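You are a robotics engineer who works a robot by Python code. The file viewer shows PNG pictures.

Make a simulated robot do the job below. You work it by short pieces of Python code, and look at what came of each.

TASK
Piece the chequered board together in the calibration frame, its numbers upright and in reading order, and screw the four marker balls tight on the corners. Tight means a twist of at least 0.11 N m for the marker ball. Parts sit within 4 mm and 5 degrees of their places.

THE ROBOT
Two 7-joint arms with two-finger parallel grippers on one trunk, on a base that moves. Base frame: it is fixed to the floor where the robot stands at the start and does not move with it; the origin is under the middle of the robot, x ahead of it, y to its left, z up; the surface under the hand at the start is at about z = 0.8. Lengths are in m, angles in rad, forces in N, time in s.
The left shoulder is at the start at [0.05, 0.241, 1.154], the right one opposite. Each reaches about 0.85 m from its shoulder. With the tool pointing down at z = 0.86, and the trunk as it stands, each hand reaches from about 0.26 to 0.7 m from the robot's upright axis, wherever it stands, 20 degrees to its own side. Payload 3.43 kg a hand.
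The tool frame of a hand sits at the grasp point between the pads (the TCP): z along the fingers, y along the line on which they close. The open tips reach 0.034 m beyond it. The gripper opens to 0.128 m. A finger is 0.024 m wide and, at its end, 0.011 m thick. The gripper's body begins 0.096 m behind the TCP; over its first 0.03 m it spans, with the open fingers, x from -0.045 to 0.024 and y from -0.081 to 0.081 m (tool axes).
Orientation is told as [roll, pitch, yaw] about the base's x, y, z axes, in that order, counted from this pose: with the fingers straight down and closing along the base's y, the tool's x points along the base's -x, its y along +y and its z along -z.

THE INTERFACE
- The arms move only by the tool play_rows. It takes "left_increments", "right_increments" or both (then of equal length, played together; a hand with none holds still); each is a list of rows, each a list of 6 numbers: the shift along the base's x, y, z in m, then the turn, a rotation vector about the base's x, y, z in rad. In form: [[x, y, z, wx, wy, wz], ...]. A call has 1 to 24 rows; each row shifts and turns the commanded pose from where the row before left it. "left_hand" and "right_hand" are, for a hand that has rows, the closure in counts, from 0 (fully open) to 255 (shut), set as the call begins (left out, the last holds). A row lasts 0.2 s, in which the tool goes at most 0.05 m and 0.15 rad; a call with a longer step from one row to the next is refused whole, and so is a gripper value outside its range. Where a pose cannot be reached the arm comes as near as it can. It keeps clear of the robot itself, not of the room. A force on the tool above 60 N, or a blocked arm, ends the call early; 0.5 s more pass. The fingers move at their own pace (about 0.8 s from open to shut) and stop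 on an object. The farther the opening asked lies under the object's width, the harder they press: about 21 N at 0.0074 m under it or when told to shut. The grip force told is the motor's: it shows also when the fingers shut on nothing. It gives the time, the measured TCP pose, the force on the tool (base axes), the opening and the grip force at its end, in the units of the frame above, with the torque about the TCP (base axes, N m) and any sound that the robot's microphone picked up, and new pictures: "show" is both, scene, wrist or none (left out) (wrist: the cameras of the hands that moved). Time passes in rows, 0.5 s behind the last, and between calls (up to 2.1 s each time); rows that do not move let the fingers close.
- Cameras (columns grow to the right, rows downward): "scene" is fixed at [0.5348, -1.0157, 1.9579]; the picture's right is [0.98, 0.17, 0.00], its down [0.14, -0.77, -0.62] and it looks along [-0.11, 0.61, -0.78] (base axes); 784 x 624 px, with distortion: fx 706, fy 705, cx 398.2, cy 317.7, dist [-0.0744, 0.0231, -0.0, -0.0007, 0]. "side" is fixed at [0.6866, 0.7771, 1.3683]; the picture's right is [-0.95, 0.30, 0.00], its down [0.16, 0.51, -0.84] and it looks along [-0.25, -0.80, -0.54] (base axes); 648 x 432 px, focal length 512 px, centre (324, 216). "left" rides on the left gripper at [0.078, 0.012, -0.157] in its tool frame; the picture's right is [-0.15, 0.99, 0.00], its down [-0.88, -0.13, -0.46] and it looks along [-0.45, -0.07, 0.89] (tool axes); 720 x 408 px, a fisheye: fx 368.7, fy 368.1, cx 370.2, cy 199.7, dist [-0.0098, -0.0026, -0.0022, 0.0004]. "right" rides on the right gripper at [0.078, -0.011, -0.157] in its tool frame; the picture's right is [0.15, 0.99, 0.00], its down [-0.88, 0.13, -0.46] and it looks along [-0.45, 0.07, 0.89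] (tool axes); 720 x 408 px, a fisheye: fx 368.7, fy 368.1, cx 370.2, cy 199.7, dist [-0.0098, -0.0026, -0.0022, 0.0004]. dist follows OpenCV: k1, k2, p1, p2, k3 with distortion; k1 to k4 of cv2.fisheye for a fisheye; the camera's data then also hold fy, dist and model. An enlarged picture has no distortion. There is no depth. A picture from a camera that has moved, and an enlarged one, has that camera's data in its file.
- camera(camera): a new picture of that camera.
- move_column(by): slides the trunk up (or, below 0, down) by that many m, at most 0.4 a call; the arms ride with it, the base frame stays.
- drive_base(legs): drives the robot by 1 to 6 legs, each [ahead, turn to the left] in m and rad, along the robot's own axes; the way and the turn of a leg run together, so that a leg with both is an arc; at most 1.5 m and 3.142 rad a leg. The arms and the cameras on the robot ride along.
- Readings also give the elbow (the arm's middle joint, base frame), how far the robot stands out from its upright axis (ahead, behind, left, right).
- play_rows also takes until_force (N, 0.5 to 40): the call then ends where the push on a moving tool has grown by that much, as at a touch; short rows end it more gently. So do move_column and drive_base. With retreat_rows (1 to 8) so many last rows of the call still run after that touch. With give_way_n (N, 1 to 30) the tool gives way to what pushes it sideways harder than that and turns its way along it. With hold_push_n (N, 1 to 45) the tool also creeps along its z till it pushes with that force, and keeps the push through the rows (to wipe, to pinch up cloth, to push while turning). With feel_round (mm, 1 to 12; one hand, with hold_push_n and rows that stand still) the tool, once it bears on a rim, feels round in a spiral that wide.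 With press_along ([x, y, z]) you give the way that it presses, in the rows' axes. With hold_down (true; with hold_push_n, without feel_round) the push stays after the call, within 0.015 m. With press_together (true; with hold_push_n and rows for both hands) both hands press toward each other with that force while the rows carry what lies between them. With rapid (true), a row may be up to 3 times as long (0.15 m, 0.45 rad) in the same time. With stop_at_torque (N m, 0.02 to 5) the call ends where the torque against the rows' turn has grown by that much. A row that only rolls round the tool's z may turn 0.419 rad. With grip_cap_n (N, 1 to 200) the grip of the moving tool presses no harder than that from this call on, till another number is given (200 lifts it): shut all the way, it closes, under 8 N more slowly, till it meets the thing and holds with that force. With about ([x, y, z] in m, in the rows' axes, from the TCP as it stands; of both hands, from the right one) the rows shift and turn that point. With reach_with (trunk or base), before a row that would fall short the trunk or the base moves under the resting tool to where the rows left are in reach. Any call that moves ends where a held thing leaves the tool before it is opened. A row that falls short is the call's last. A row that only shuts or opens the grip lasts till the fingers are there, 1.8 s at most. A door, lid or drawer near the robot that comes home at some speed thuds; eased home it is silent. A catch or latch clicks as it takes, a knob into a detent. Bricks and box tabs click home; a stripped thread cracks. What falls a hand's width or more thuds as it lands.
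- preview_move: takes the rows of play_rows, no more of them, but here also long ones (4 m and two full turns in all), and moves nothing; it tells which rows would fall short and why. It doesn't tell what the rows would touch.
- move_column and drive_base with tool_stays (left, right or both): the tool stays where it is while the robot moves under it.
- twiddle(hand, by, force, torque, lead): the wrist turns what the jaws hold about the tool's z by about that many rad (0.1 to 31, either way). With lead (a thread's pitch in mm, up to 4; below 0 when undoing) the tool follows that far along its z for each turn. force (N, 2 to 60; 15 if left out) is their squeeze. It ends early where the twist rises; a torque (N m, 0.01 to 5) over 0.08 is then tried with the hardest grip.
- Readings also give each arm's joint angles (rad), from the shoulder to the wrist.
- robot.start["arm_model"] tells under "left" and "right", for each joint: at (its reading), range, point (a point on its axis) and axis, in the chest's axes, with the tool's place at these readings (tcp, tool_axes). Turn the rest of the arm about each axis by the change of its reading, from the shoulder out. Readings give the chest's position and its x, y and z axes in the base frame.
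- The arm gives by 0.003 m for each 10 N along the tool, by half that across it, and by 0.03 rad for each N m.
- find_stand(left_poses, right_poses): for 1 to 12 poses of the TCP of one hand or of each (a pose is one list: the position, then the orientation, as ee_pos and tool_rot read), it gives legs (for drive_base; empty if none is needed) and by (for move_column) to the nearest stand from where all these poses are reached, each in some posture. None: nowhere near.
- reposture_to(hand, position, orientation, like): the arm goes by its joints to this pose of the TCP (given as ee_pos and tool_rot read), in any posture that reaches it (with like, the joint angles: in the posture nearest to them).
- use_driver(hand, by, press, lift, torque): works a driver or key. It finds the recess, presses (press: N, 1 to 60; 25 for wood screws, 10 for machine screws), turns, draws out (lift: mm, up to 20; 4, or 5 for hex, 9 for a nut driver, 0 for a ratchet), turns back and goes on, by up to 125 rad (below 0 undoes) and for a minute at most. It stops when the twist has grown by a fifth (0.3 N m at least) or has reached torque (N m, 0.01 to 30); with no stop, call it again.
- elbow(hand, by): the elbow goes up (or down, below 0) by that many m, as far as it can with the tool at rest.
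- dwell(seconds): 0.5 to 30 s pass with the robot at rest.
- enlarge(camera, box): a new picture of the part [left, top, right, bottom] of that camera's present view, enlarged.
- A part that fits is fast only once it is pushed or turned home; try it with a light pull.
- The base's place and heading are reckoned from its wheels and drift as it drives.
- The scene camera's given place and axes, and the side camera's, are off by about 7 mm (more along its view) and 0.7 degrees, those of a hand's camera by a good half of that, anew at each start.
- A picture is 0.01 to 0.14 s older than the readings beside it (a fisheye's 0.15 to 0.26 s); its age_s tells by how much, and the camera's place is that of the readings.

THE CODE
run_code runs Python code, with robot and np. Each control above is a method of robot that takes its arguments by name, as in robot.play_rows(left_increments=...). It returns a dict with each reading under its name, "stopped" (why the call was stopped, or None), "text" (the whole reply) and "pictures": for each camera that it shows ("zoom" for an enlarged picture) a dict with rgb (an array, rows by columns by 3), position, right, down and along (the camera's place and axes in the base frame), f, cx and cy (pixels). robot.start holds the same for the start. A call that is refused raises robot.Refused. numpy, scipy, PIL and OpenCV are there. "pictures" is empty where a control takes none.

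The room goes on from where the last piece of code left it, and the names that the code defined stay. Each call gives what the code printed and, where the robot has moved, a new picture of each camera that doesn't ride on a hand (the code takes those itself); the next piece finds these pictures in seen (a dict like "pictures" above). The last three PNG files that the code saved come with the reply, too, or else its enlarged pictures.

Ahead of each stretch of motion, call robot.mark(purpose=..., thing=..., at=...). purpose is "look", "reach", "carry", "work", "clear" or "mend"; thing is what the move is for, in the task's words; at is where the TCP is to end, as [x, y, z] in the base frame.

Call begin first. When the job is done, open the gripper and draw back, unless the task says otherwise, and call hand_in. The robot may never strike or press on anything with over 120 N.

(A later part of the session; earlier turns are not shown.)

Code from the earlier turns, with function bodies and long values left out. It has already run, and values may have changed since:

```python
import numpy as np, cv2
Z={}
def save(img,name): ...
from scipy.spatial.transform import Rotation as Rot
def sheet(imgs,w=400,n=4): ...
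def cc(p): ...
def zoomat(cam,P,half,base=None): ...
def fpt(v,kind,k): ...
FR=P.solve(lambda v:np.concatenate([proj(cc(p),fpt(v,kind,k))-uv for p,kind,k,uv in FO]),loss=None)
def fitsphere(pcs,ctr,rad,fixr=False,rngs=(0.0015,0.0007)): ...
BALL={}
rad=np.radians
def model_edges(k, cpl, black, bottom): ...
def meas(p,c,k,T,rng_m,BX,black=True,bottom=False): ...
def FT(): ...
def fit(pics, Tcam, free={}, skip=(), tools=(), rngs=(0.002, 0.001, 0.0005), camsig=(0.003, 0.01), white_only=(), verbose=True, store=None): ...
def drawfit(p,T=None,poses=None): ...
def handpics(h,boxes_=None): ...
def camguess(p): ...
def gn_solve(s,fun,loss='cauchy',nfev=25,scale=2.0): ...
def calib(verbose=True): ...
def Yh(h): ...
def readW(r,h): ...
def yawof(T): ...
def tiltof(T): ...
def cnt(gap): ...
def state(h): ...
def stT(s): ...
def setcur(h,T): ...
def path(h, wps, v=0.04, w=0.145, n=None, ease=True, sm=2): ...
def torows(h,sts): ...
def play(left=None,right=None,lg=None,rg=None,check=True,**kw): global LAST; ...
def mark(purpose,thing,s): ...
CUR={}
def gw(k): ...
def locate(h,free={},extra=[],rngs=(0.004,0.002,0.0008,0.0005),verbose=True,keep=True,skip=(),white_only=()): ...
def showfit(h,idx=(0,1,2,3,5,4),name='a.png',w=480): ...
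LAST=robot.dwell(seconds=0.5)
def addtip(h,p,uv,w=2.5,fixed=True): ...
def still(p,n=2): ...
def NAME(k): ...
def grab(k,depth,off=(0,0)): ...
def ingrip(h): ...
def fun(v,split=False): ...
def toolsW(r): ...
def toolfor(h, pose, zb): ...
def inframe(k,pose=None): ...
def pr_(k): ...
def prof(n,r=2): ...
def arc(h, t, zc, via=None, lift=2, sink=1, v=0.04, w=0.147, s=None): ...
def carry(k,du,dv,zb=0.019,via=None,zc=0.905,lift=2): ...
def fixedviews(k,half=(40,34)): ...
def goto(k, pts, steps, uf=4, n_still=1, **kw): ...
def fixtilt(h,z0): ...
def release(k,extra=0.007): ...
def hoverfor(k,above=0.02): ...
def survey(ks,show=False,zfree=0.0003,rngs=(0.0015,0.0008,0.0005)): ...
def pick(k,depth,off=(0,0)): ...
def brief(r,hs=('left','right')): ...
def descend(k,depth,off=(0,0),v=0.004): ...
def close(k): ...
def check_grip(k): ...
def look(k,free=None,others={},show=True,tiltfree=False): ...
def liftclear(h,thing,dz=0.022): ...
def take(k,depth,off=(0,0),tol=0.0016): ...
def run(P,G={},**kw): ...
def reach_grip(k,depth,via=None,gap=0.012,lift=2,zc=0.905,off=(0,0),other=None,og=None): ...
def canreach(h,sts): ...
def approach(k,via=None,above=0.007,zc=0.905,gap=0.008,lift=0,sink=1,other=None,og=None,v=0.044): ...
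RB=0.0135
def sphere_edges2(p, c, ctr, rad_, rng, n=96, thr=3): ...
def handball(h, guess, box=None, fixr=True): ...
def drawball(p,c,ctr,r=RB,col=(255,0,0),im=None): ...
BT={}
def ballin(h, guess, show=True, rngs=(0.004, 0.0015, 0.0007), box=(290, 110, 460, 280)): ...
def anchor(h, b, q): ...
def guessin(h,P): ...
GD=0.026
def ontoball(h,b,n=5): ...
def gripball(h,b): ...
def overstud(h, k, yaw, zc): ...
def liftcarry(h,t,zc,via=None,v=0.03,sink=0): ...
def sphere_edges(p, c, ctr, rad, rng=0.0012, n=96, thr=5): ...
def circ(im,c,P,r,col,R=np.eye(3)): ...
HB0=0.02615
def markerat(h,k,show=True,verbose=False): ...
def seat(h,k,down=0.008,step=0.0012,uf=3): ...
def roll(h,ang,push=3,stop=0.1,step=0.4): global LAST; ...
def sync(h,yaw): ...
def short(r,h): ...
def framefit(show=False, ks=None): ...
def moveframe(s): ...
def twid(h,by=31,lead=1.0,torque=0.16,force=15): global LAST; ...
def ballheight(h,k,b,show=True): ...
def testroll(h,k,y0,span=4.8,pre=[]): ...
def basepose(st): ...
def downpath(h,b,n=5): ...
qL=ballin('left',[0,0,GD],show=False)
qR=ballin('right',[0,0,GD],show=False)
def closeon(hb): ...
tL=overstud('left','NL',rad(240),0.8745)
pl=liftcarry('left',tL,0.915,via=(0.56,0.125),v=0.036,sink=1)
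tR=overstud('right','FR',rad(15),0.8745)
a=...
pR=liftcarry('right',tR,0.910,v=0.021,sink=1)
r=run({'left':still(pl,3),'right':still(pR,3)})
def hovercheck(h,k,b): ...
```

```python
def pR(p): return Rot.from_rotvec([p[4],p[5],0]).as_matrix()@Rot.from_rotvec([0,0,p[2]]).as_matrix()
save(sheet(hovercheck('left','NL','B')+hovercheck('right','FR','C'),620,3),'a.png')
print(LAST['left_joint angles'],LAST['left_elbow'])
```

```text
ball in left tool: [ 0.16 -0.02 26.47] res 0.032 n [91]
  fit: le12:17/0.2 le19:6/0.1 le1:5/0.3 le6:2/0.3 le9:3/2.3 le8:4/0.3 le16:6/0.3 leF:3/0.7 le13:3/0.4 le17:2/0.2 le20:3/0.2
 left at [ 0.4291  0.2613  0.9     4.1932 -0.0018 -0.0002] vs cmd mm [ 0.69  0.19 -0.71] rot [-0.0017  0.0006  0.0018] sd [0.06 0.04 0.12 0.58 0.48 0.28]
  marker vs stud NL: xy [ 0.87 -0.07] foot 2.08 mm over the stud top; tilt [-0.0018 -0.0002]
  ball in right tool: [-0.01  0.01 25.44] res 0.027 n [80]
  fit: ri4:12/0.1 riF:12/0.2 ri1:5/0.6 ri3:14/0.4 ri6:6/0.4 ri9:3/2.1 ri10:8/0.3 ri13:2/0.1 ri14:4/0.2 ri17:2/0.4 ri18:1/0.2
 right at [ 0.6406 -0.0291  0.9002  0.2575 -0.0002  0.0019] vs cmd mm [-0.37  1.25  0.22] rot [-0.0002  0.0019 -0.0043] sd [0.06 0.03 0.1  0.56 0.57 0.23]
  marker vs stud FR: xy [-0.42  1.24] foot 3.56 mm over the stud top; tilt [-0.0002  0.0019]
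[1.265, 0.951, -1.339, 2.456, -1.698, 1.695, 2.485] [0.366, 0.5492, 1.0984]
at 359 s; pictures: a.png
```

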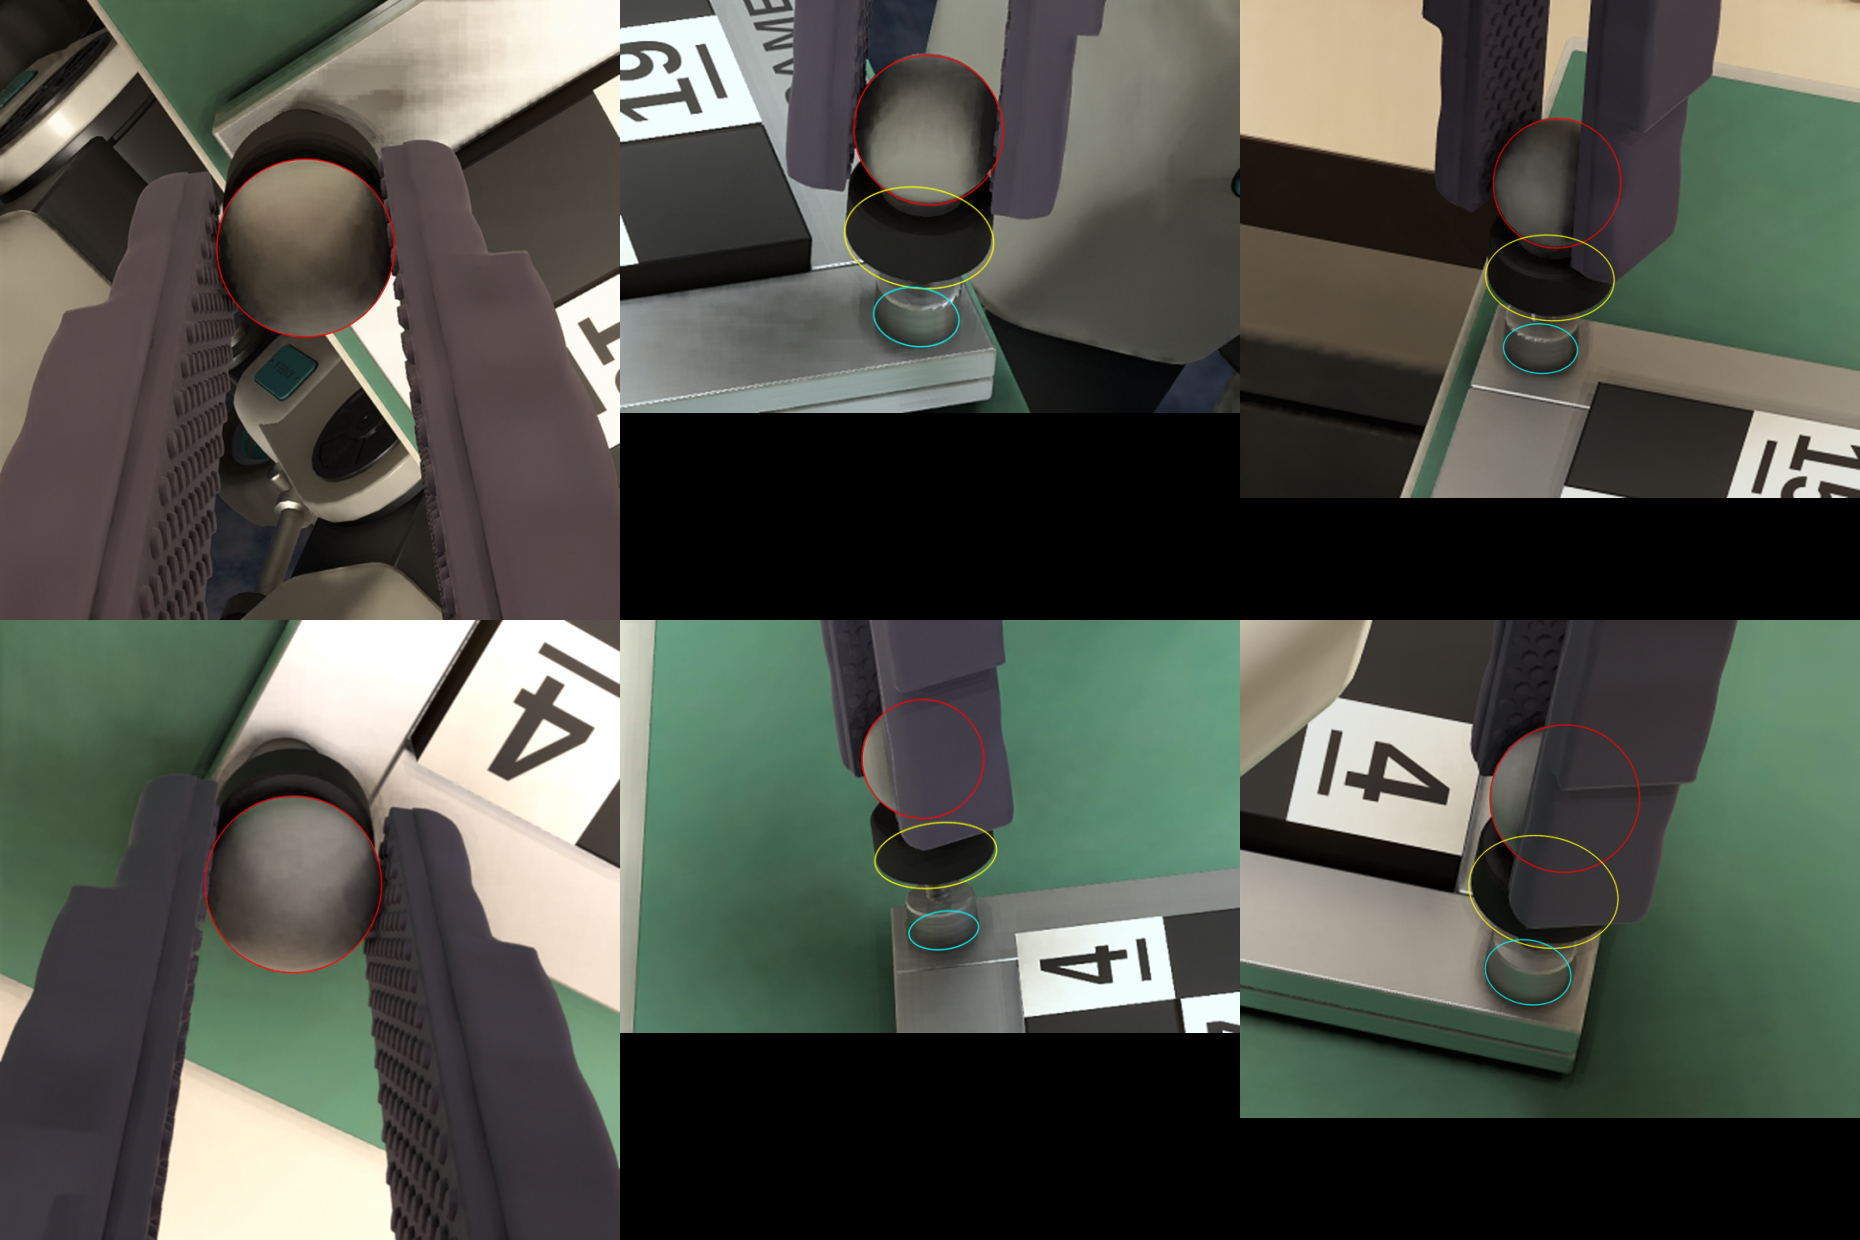

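```python
BT['left']=np.array([0.00012,-0.00002,0.02655])
r=seat('left','NL',down=0.0065,step=0.0012,uf=3); print(r['stopped'])
framefit(); save(sheet(hovercheck('left','NL','B'),620,3),'a.png')
```

```text
L t=361.5 read [0.4289 0.2603 0.8927] dev [0. 0. 0.] F(up,left,z) [-0.2 -1.2 -1.4] Tq [-0.02, 0.02, -0.03] gap 0.025 17.7 q [ 1.2  1.  -1.4  2.5 -1.7  1.7  2.5]
   stopped in row 8 (left hand): the force on the tool changed by as much as was asked; the commanded pose now lies on the row's line, as far along as the tool got ["stopped in row 8 (left hand): the force on the tool changed by as much as was asked; the commanded pose now lies on the row's line, as far along as the tool got"]
stopped in row 8 (left hand): the force on the tool changed by as much as was asked; the commanded pose now lies on the row's line, as far along as the tool got
  frame shift mm [0.04 0.01] deg -0.028 median misfit 0.05
  ball in left tool: [ 0.1  -0.02 26.61] res 0.036 n [91]
  fit: le12:18/0.2 le19:6/0.2 le1:3/0.4 le6:2/0.1 le9:3/2.2 le8:4/0.3 le16:5/0.3 leF:3/0.7 le13:2/0.6 le20:2/0.2
 left at [ 0.4282  0.2613  0.8929  4.1931 -0.0022 -0.0009] vs cmd mm [-0.65  0.99  0.17] rot [-0.0023  0.0018  0.0007] sd [0.07 0.04 0.13 0.62 0.65 0.32]
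  marker vs stud NL: xy [-0.06 -0.03] foot -4.79 mm over the stud top; tilt [-0.0022 -0.0009]
at 362 s; pictures: scene, side, a.png
```

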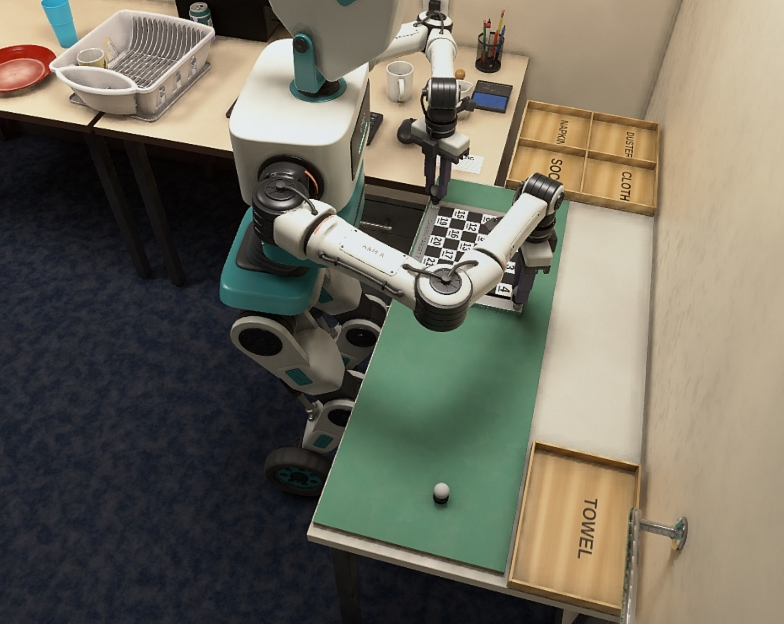

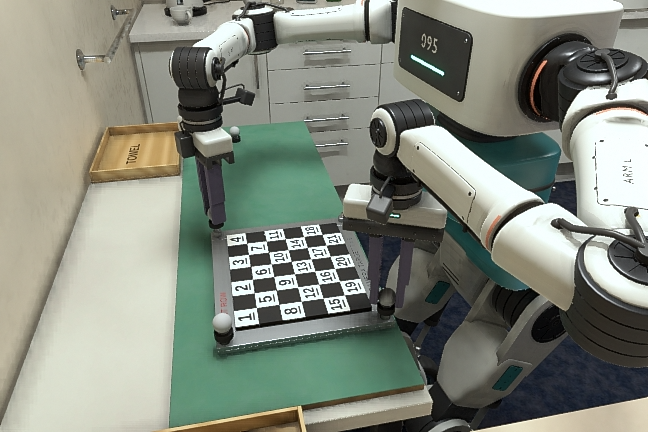

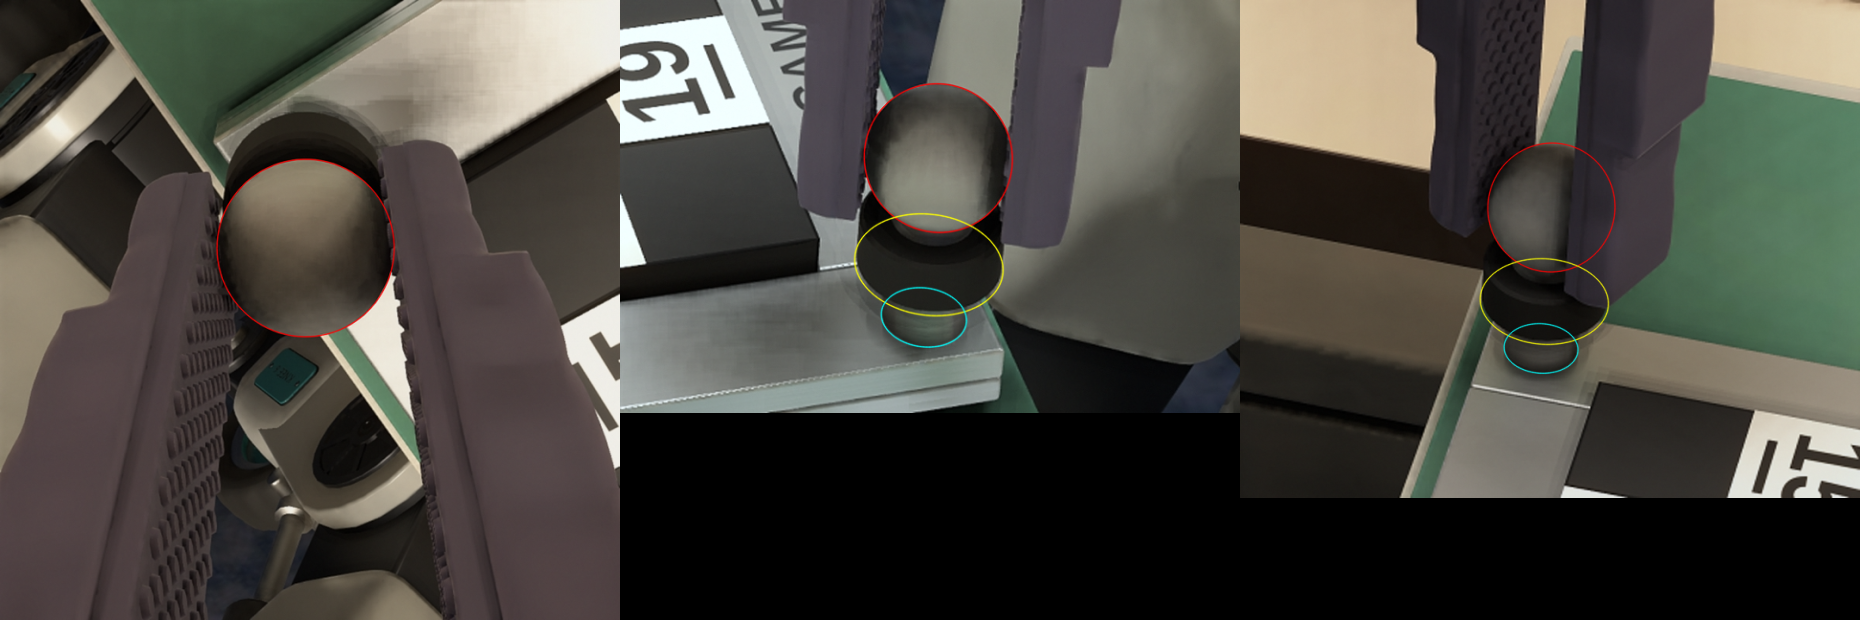

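```python
r=roll('left',5.0); print(r['stopped'] if r else None)
framefit(); save(sheet(hovercheck('left','NL','B'),620,3),'a.png'); print(LAST['left_elbow'])
```

```text
time_s: 365.0
left_ee_pos: [0.4272, 0.2567, 0.8902]
left_tool_rot: [0.0, 0.002, -0.813]
left_ft_force: [0.1, -0.5, 3.0]
left_wrist_torque: [-0.01, 0.03, 0.02]
left_finger_gap: 0.025
left_finger_force: 17.6
left_joint angles: [1.325, 0.96, -1.436, 2.452, -1.712, 1.637, -2.519]
left joints allow a turn about the tool's z of: [0.349, -5.585]
None
  frame shift mm [ 0.   -0.01] deg -0.001 median misfit 0.05
  ball in left tool: [ 0.08 -0.02 26.61] res 0.035 n [93]
  fit: leF:2/0.1 le16:1/0.7 le19:2/2.5 le12:1/1.6
 left at [ 0.4304  0.2619  0.8915 -0.8108  0.0015  0.0005] vs cmd mm [1.91 1.83 0.21] rot [-0.0001 -0.0004  0.0011] sd [0.33 0.16 0.46 1.29 1.27 1.22]
  marker vs stud NL: xy [1.92 0.57] foot -6.17 mm over the stud top; tilt [0.0015 0.0005]
[0.3654, 0.5555, 1.1107]
at 365 s; pictures: scene, side, a.png
```

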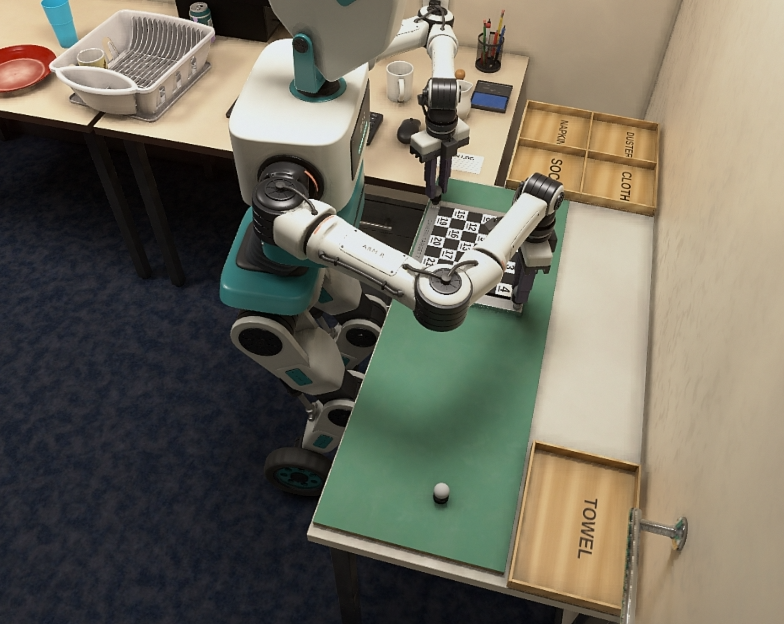

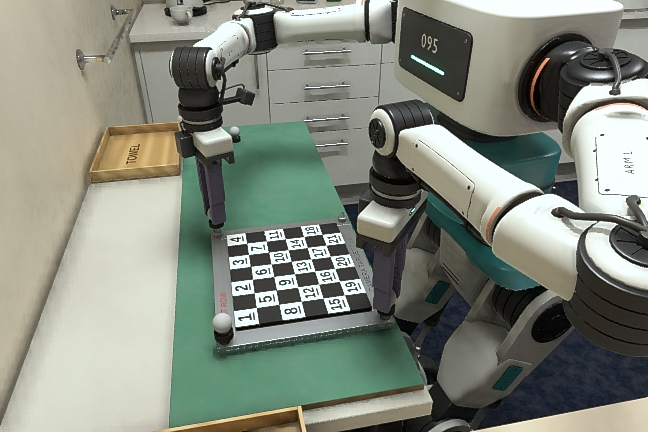

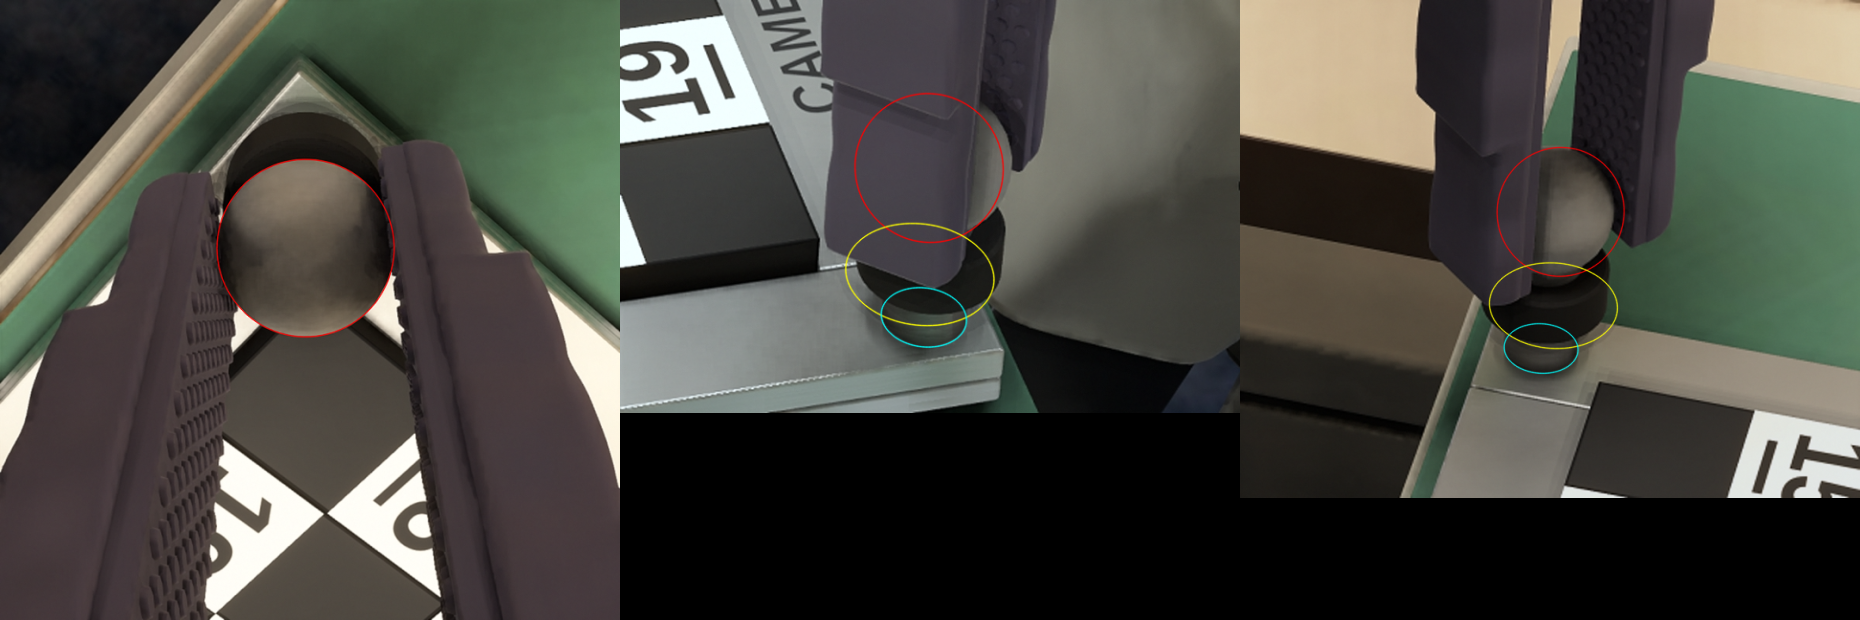

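```python
BALL['B']=fpt(FR,'stud','NL')+[0,0,HB0-0.0056]; anchor('left','B',BT['left'])
r=twid('left',torque=0.165); print(r['stopped'])
def ballfixed(k,b,dz):
    # marker height from the two fixed cameras, held on the stud's axis
    S=fpt(FR,'stud',k); pcs=[]; 
    for cam,hf in(('side',24),('scene',20)): p=zoomat(cam,S+[0,0,0.006],hf); pcs.append((p,cc(p)))
    ctr,rr,res,n=fitsphere(pcs,S+[0,0,HB0+dz],RB,fixr=True,rngs=(0.0015,0.0007)); BALL[b]=ctr
    print(f'  {k}: foot vs stud top',((ctr-S)*1000-[0,0,26.15]).round(2),round(res,3),n); return [drawball(p,c,ctr) for p,c in pcs]
framefit(); ims=ballfixed('NL','B',-0.0086); q=ballin('left',[0,0,GD],show=False); save(sheet([Z['ballpic']]+ims,620,3),'a.png'); print(LAST['left_elbow'])
```

```text
anchor shift [-1.92 -0.57  0.57]
time_s: 432.0
left_ee_pos: [0.4252, 0.2575, 0.8881]
left_tool_rot: [0.013, 0.003, -0.835]
left_ft_force: [-0.5, 0.8, 0.3]
left_mean force: [-0.15, 0.2, 0.26]
left_wrist_torque: [0.01, 0.03, -0.01]
left_finger_gap: 0.0397
left_finger_force: 0.0
left_joint angles: [1.089, 0.913, -1.199, 2.461, -1.778, 1.791, -2.548]
fingers rolled: 18.85
strokes: 7
None
  frame shift mm [ 0.   -0.01] deg -0.0 median misfit 0.05
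  NL: foot vs stud top [-0.08 -0.07 -8.59] 0.031 [35, 63]
  ball in left tool: [-0.13  1.03 28.24] res 0.024 n [96]
[0.3665, 0.5426, 1.0694]
at 432 s; pictures: scene, side, a.png
```

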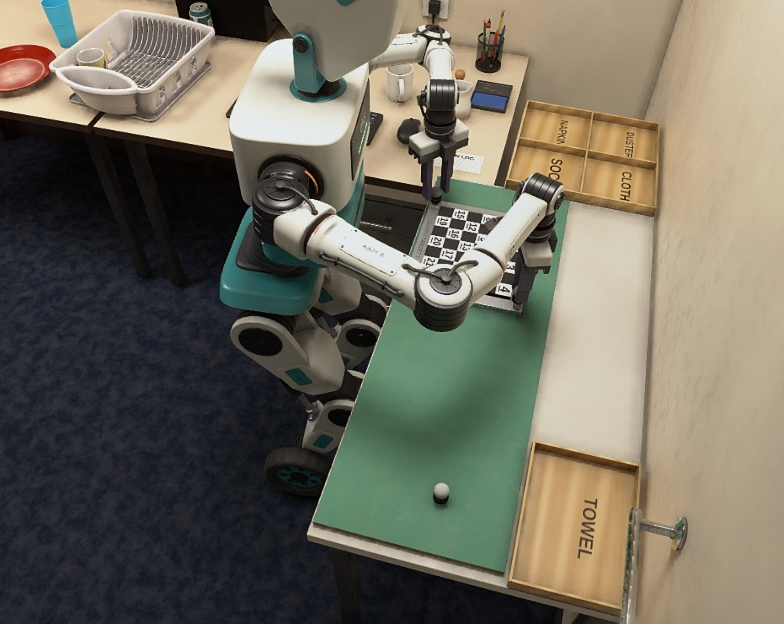

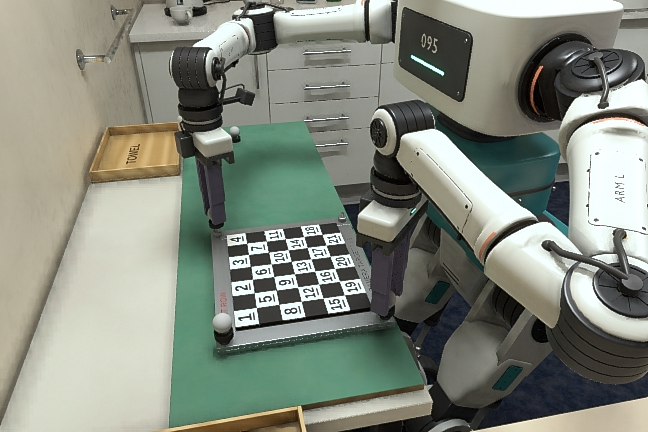

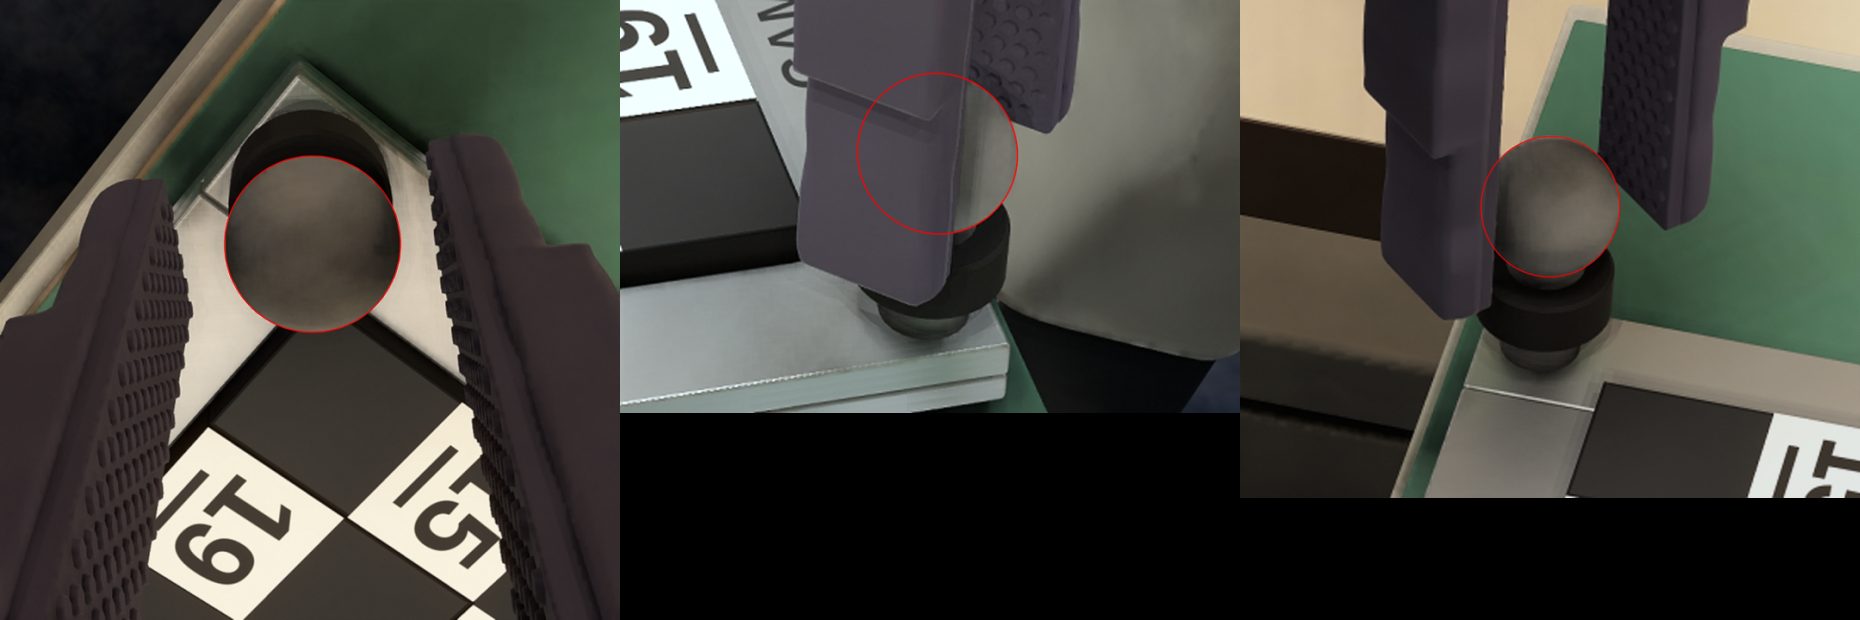

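```python
r=twid('left',by=15,torque=0.165); print(r['stopped'])
framefit(); ims=ballfixed('NL','B',-0.0091); q=ballin('left',[0,0,GD+0.002],show=False); anchor('left','B',q); save(sheet([Z['ballpic']]+ims,620,3),'a.png'); print(LAST['left_elbow'],state('left'))
```

```text
time_s: 463.5
left_ee_pos: [0.4276, 0.257, 0.8887]
left_tool_rot: [-0.011, -0.007, 2.219]
left_ft_force: [-1.1, -0.7, 0.8]
left_mean force: [0.06, 0.08, 0.15]
left_wrist_torque: [-0.01, 0.04, -0.01]
left_finger_gap: 0.0402
left_finger_force: 0.0
left_joint angles: [0.894, 0.848, -0.991, 2.456, -1.833, 1.932, 0.468]
fingers rolled: 3.211
strokes: 4
stopped: the twist at the wrist rose to the torque asked for
the twist at the wrist rose to the torque asked for
  frame shift mm [-0. -0.] deg 0.0 median misfit 0.05
  NL: foot vs stud top [-0.06 -0.06 -8.77] 0.028 [42, 62]
  ball in left tool: [-0.45 -0.05 28.12] res 0.025 n [75]
  anchor shift [-0.5   0.26  0.67]
[0.3586, 0.5294, 1.0293] [ 0.42839055  0.26060476  0.89049616  2.22009473  0.012397   -0.00493697]
at 464 s; pictures: scene, side, a.png
```

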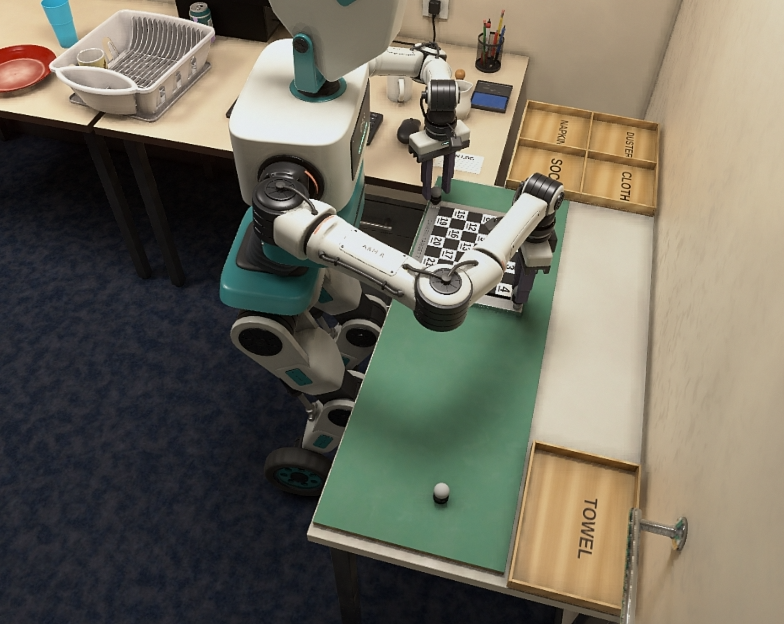

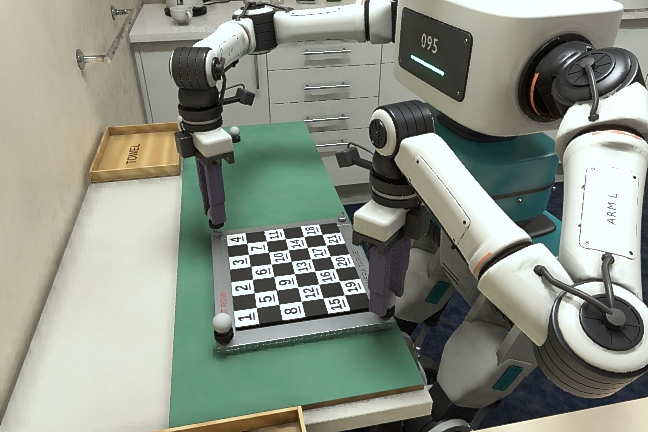

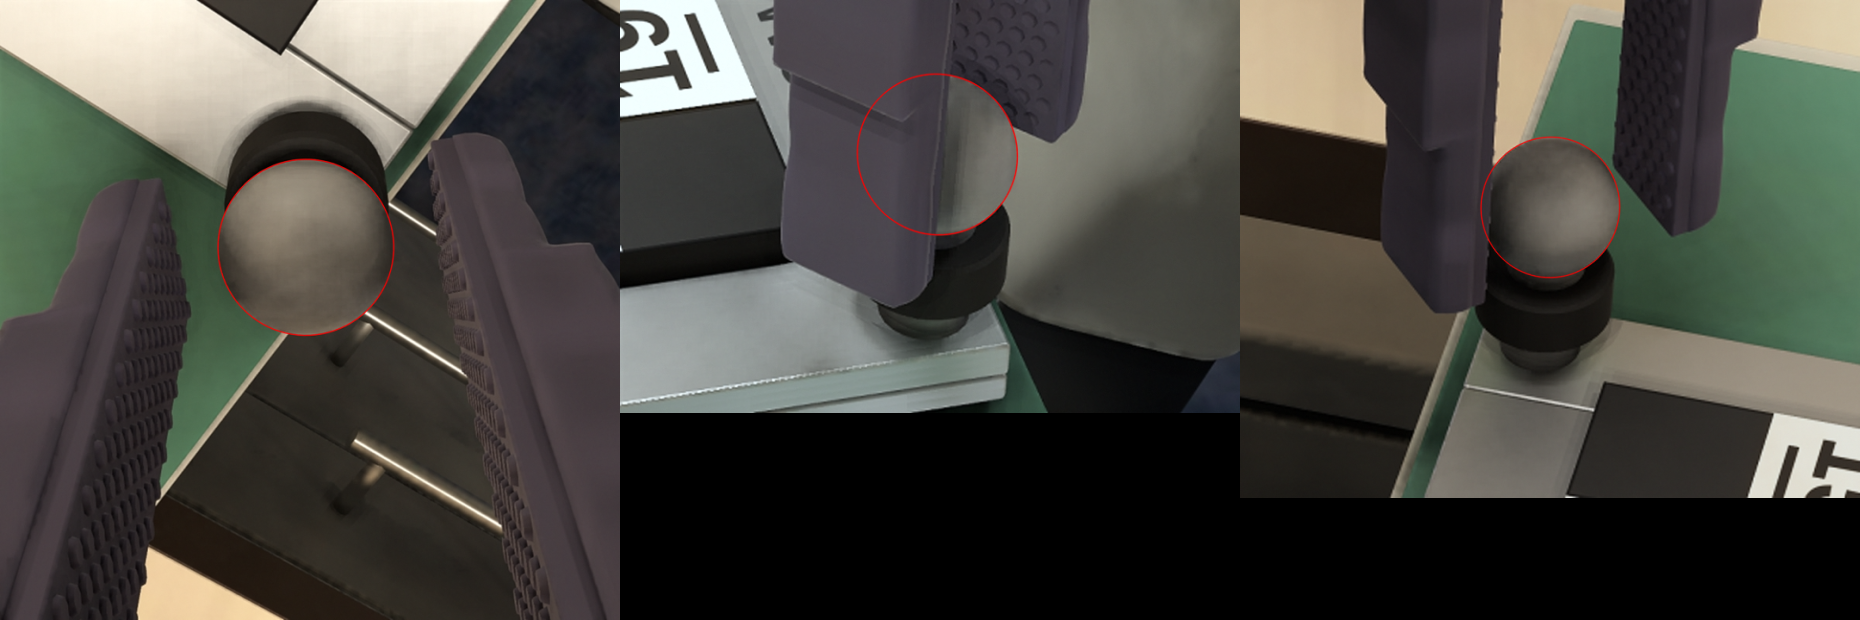

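```python
ims=[]
S=fpt(FR,'stud','NR')
for cam,hf in(('side',10),('scene',9)):
    p=zoomat(cam,S-[0,0,0.008],hf); c=cc(p); im=p['rgb'].copy(); ims.append(p['rgb'])
    circ(im,c,np.r_[S[:2],0.8268],0.008,(0,255,255)); circ(im,c,np.r_[S[:2],S[2]-0.0088],0.0073,(255,0,0)); circ(im,c,S,0.0024,(255,255,0)); ims.append(im)
S=fpt(FR,'stud','FL'); ims2=ballfixed('FL','A',-0.009)
save(sheet(ims+ims2,620,3),'a.png')
```

```text
FL: foot vs stud top [-0.02  0.05 -8.6 ] 0.025 [86, 5]
at 464 s; pictures: a.png
```

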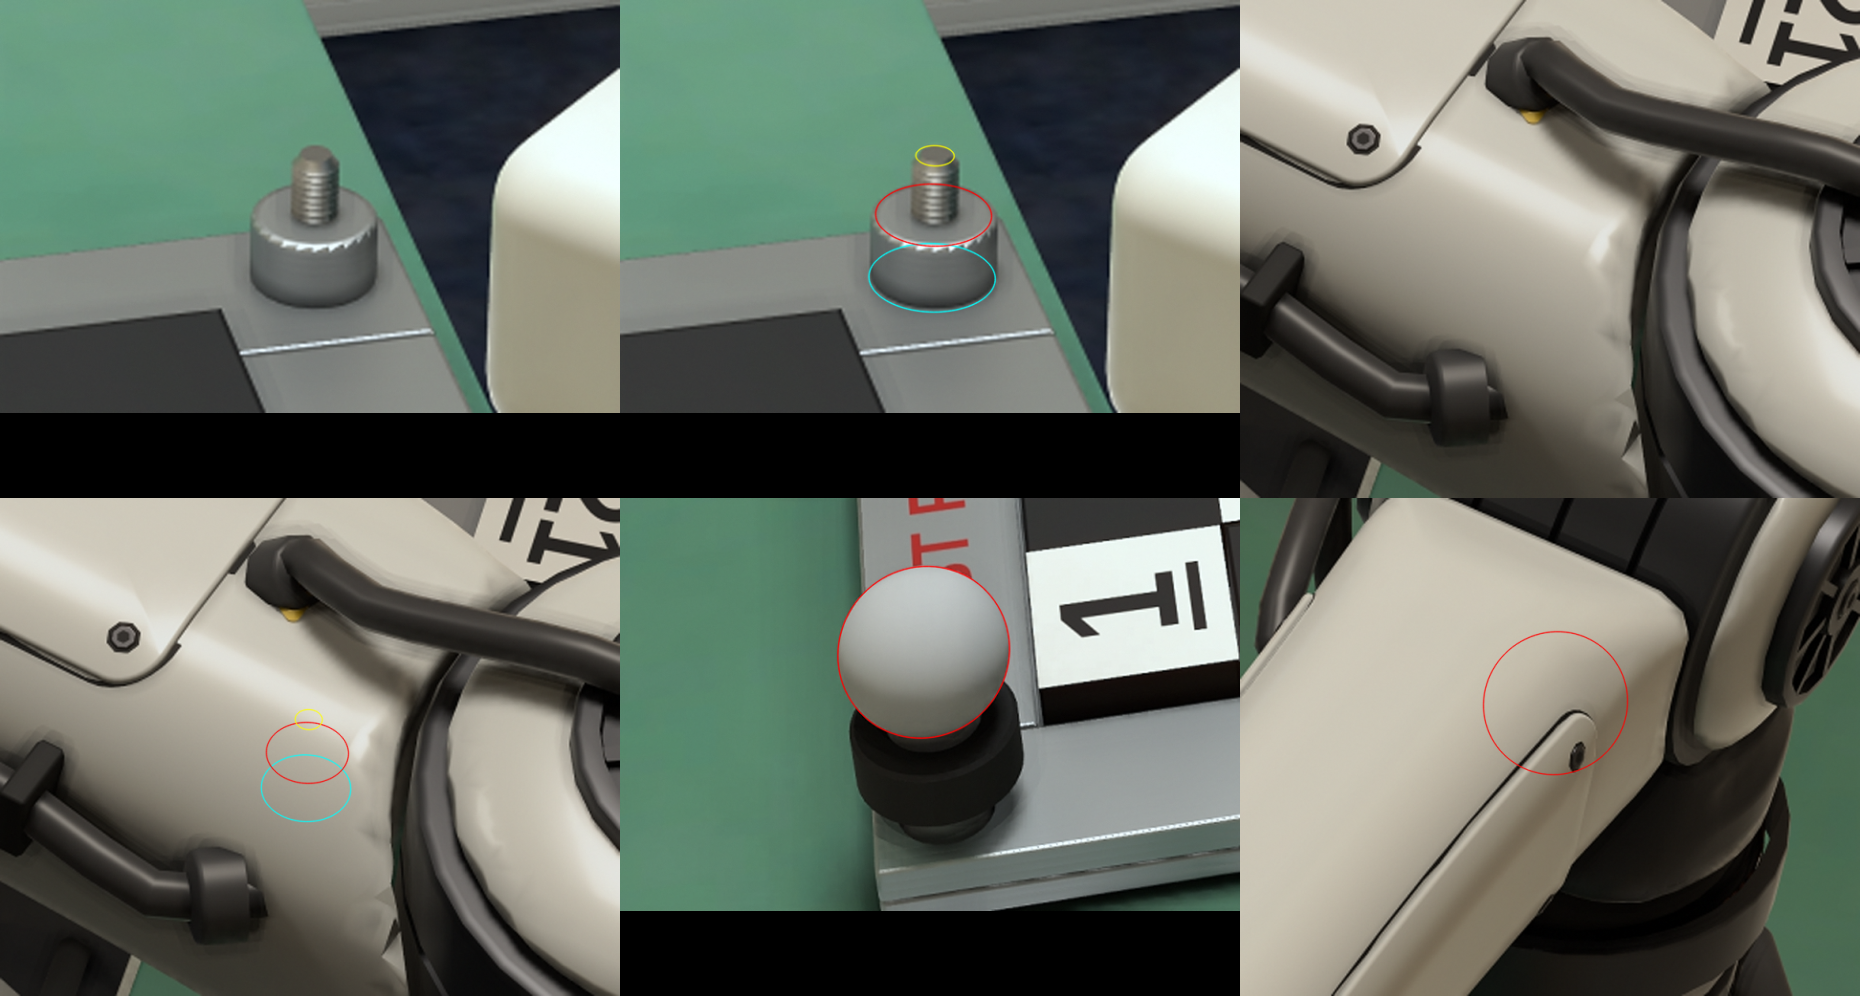

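```python
s=state('left'); PK=np.r_[0.41,0.47,0.98,rad(110),0,0]
pl=[s+[0,0,dz,0,0,0] for dz in(0.006,0.018,0.034)]; pl+=arc('left',PK,0.98,lift=0,sink=0,v=0.04,s=pl[-1])
mark('clear','marker ball',PK); r=run({'left':pl},{'left':0.128}); print(r['stopped'],LAST['left_elbow'])
framefit(); ims=ballfixed('NL','B',-0.0088)
save(sheet(ims+hovercheck('right','FR','C'),620,3),'a.png')
```

```text
L t=466.2 read [0.4095 0.4679 0.9789] dev [-0.5 -2.1 -1.1] F(up,left,z) [-0.7  0.5  0.3] Tq [-0.01, 0.0, -0.05] gap 0.1275 0.2 q [ 1.2  1.7 -1.   2.3 -1.4  1.7 -0.7]
None [0.1457, 0.6105, 1.1811]
  frame shift mm [-0. -0.] deg 0.0 median misfit 0.05
  NL: foot vs stud top [-0.06 -0.07 -8.75] 0.029 [83, 78]
  ball in right tool: [-0.01  0.   25.45] res 0.034 n [79]
  fit: ri4:13/0.2 riF:12/0.2 ri1:5/0.5 ri3:14/0.4 ri6:6/0.4 ri9:3/2.1 ri10:8/0.2 ri13:2/0.1 ri14:4/0.2 ri17:2/0.4 ri18:1/0.1
 right at [ 0.6407 -0.0294  0.9003  0.2565  0.      0.0022] vs cmd mm [ 0.14 -0.29  0.1 ] rot [ 0.0002  0.0003 -0.001 ] sd [0.06 0.03 0.1  0.55 0.57 0.23]
  marker vs stud FR: xy [-0.25  1.02] foot 3.66 mm over the stud top; tilt [0.     0.0022]
at 466 s; pictures: scene, side, a.png
```

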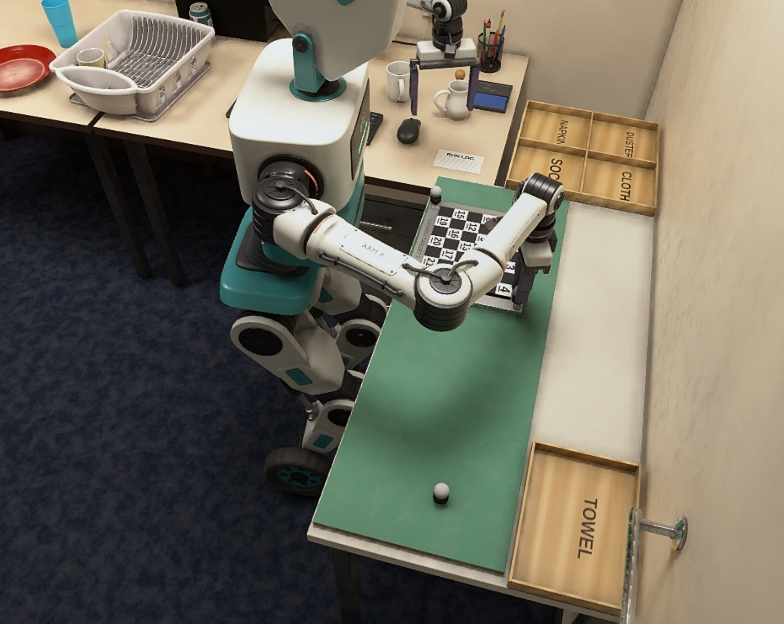

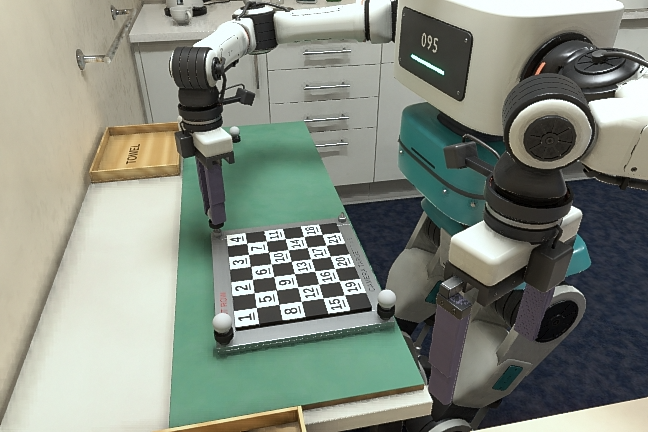

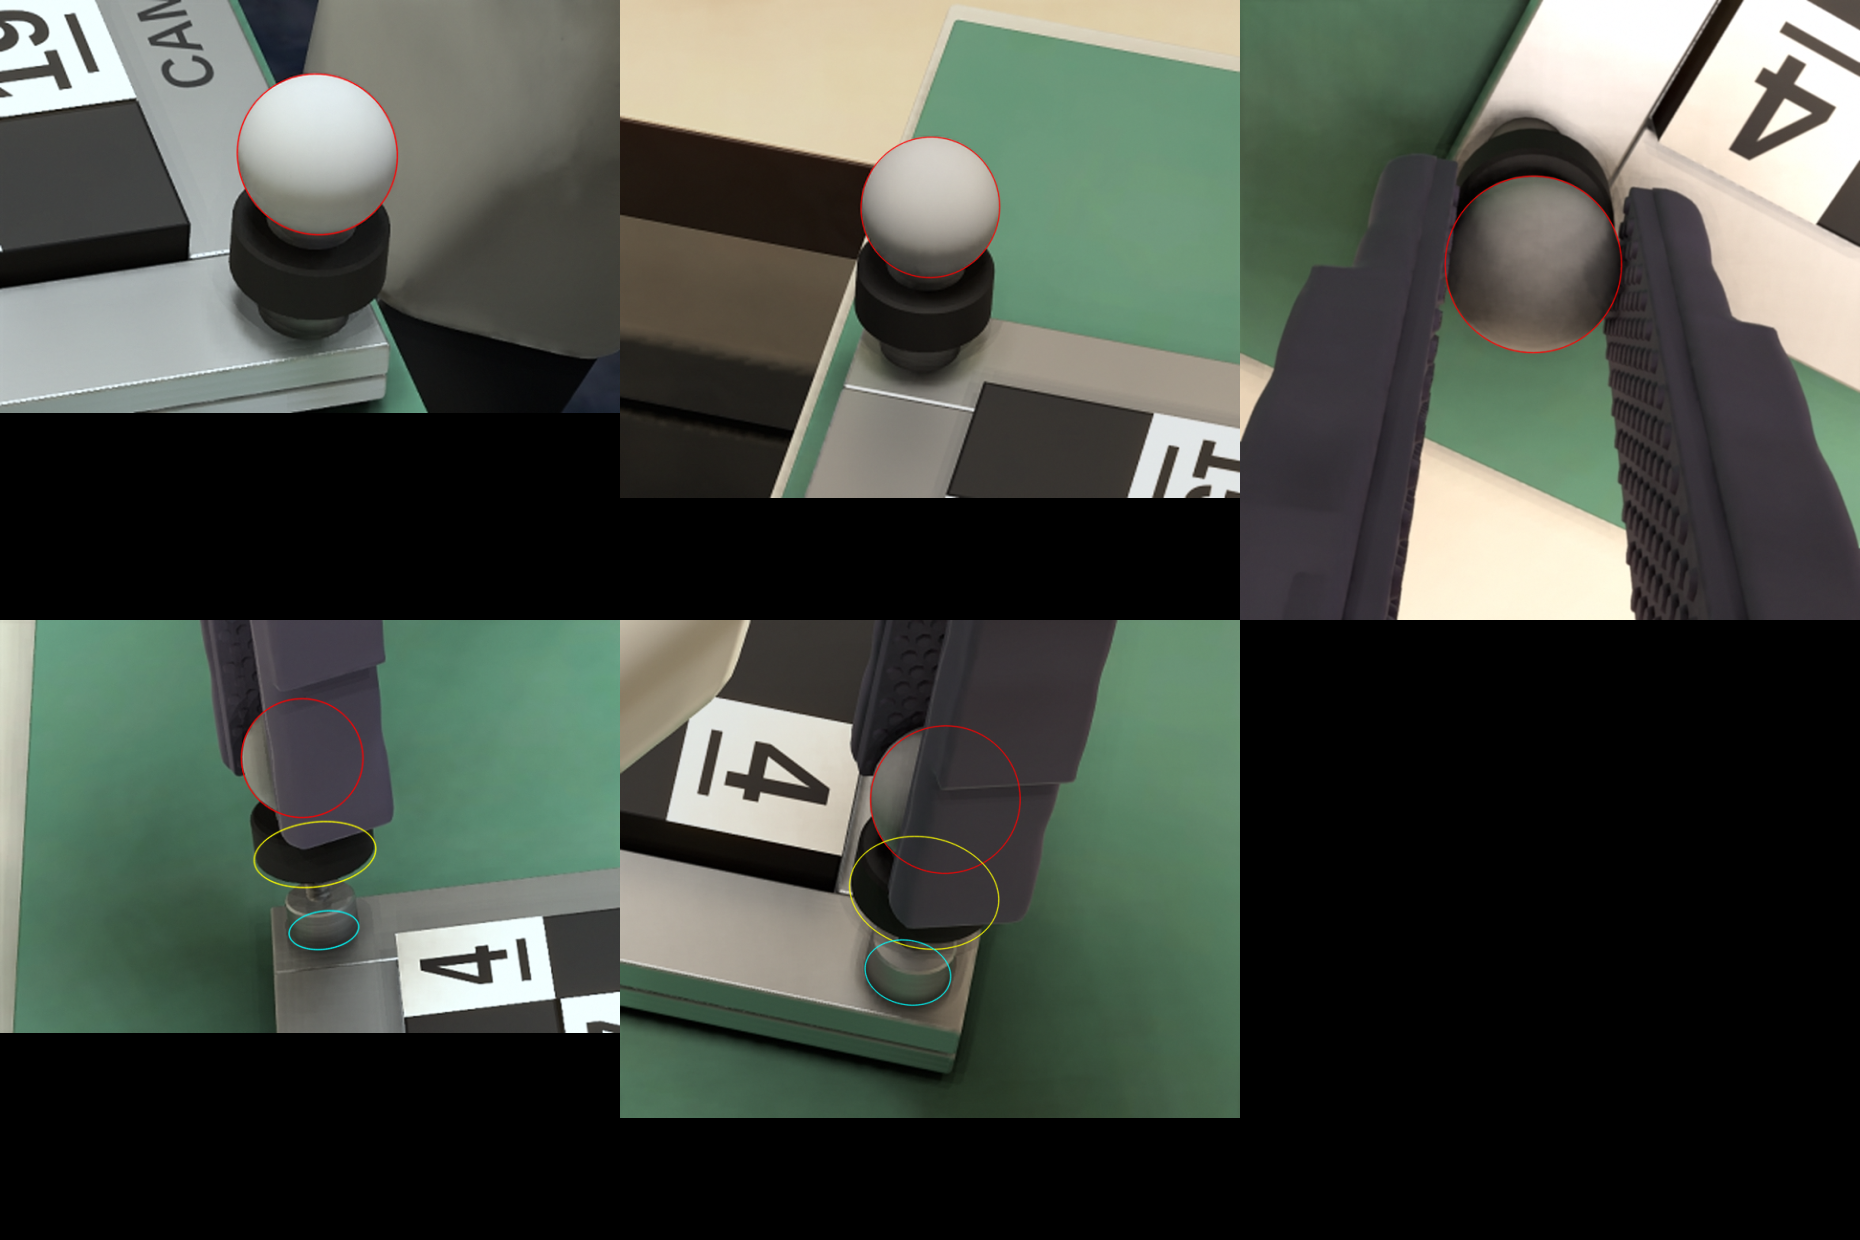

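```python
r=seat('right','FR',down=0.0065,step=0.0013,uf=3); print(r['stopped'])
framefit(); save(sheet(hovercheck('right','FR','C'),620,3),'a.png'); print([l for l in r['text'].split('\n') if 'allow' in l])
```

```text
R t=468.2 read [ 0.6412 -0.0297  0.892 ] dev [0. 0. 0.] F(up,left,z) [0.5 1.1 0.2] Tq [-0.02, 0.03, -0.02] gap 0.0255 17.7 q [ 1.4  0.5 -1.5  1.6 -1.7  1.6 -2.3]
   stopped in row 8 (right hand): the force on the tool changed by as much as was asked; the commanded pose now lies on the row's line, as far along as the tool got ["stopped in row 8 (right hand): the force on the tool changed by as much as was asked; the commanded pose now lies on the row's line, as far along as the tool got"]
stopped in row 8 (right hand): the force on the tool changed by as much as was asked; the commanded pose now lies on the row's line, as far along as the tool got
  frame shift mm [0.1  0.07] deg 0.04 median misfit 0.05
  ball in right tool: [-0.03 -0.   25.64] res 0.032 n [77]
  fit: ri4:12/0.1 riF:13/0.2 ri1:4/0.5 ri3:13/0.4 ri6:6/0.3 ri9:2/2.4 ri10:8/0.3 ri13:2/0.1 ri14:4/0.1 ri17:2/0.4 ri18:1/0.2
 right at [ 0.641  -0.0305  0.8919  0.2565 -0.0005  0.0022] vs cmd mm [-0.22 -0.8  -0.1 ] rot [-0.0012 -0.0018  0.0011] sd [0.06 0.03 0.1  0.54 0.55 0.25]
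  marker vs stud FR: xy [-0.2  -0.28] foot -4.72 mm over the stud top; tilt [-0.0005  0.0022]
["right joints allow a turn about the tool's z of: [5.411, -0.698]"]
at 468 s; pictures: scene, side, a.png
```

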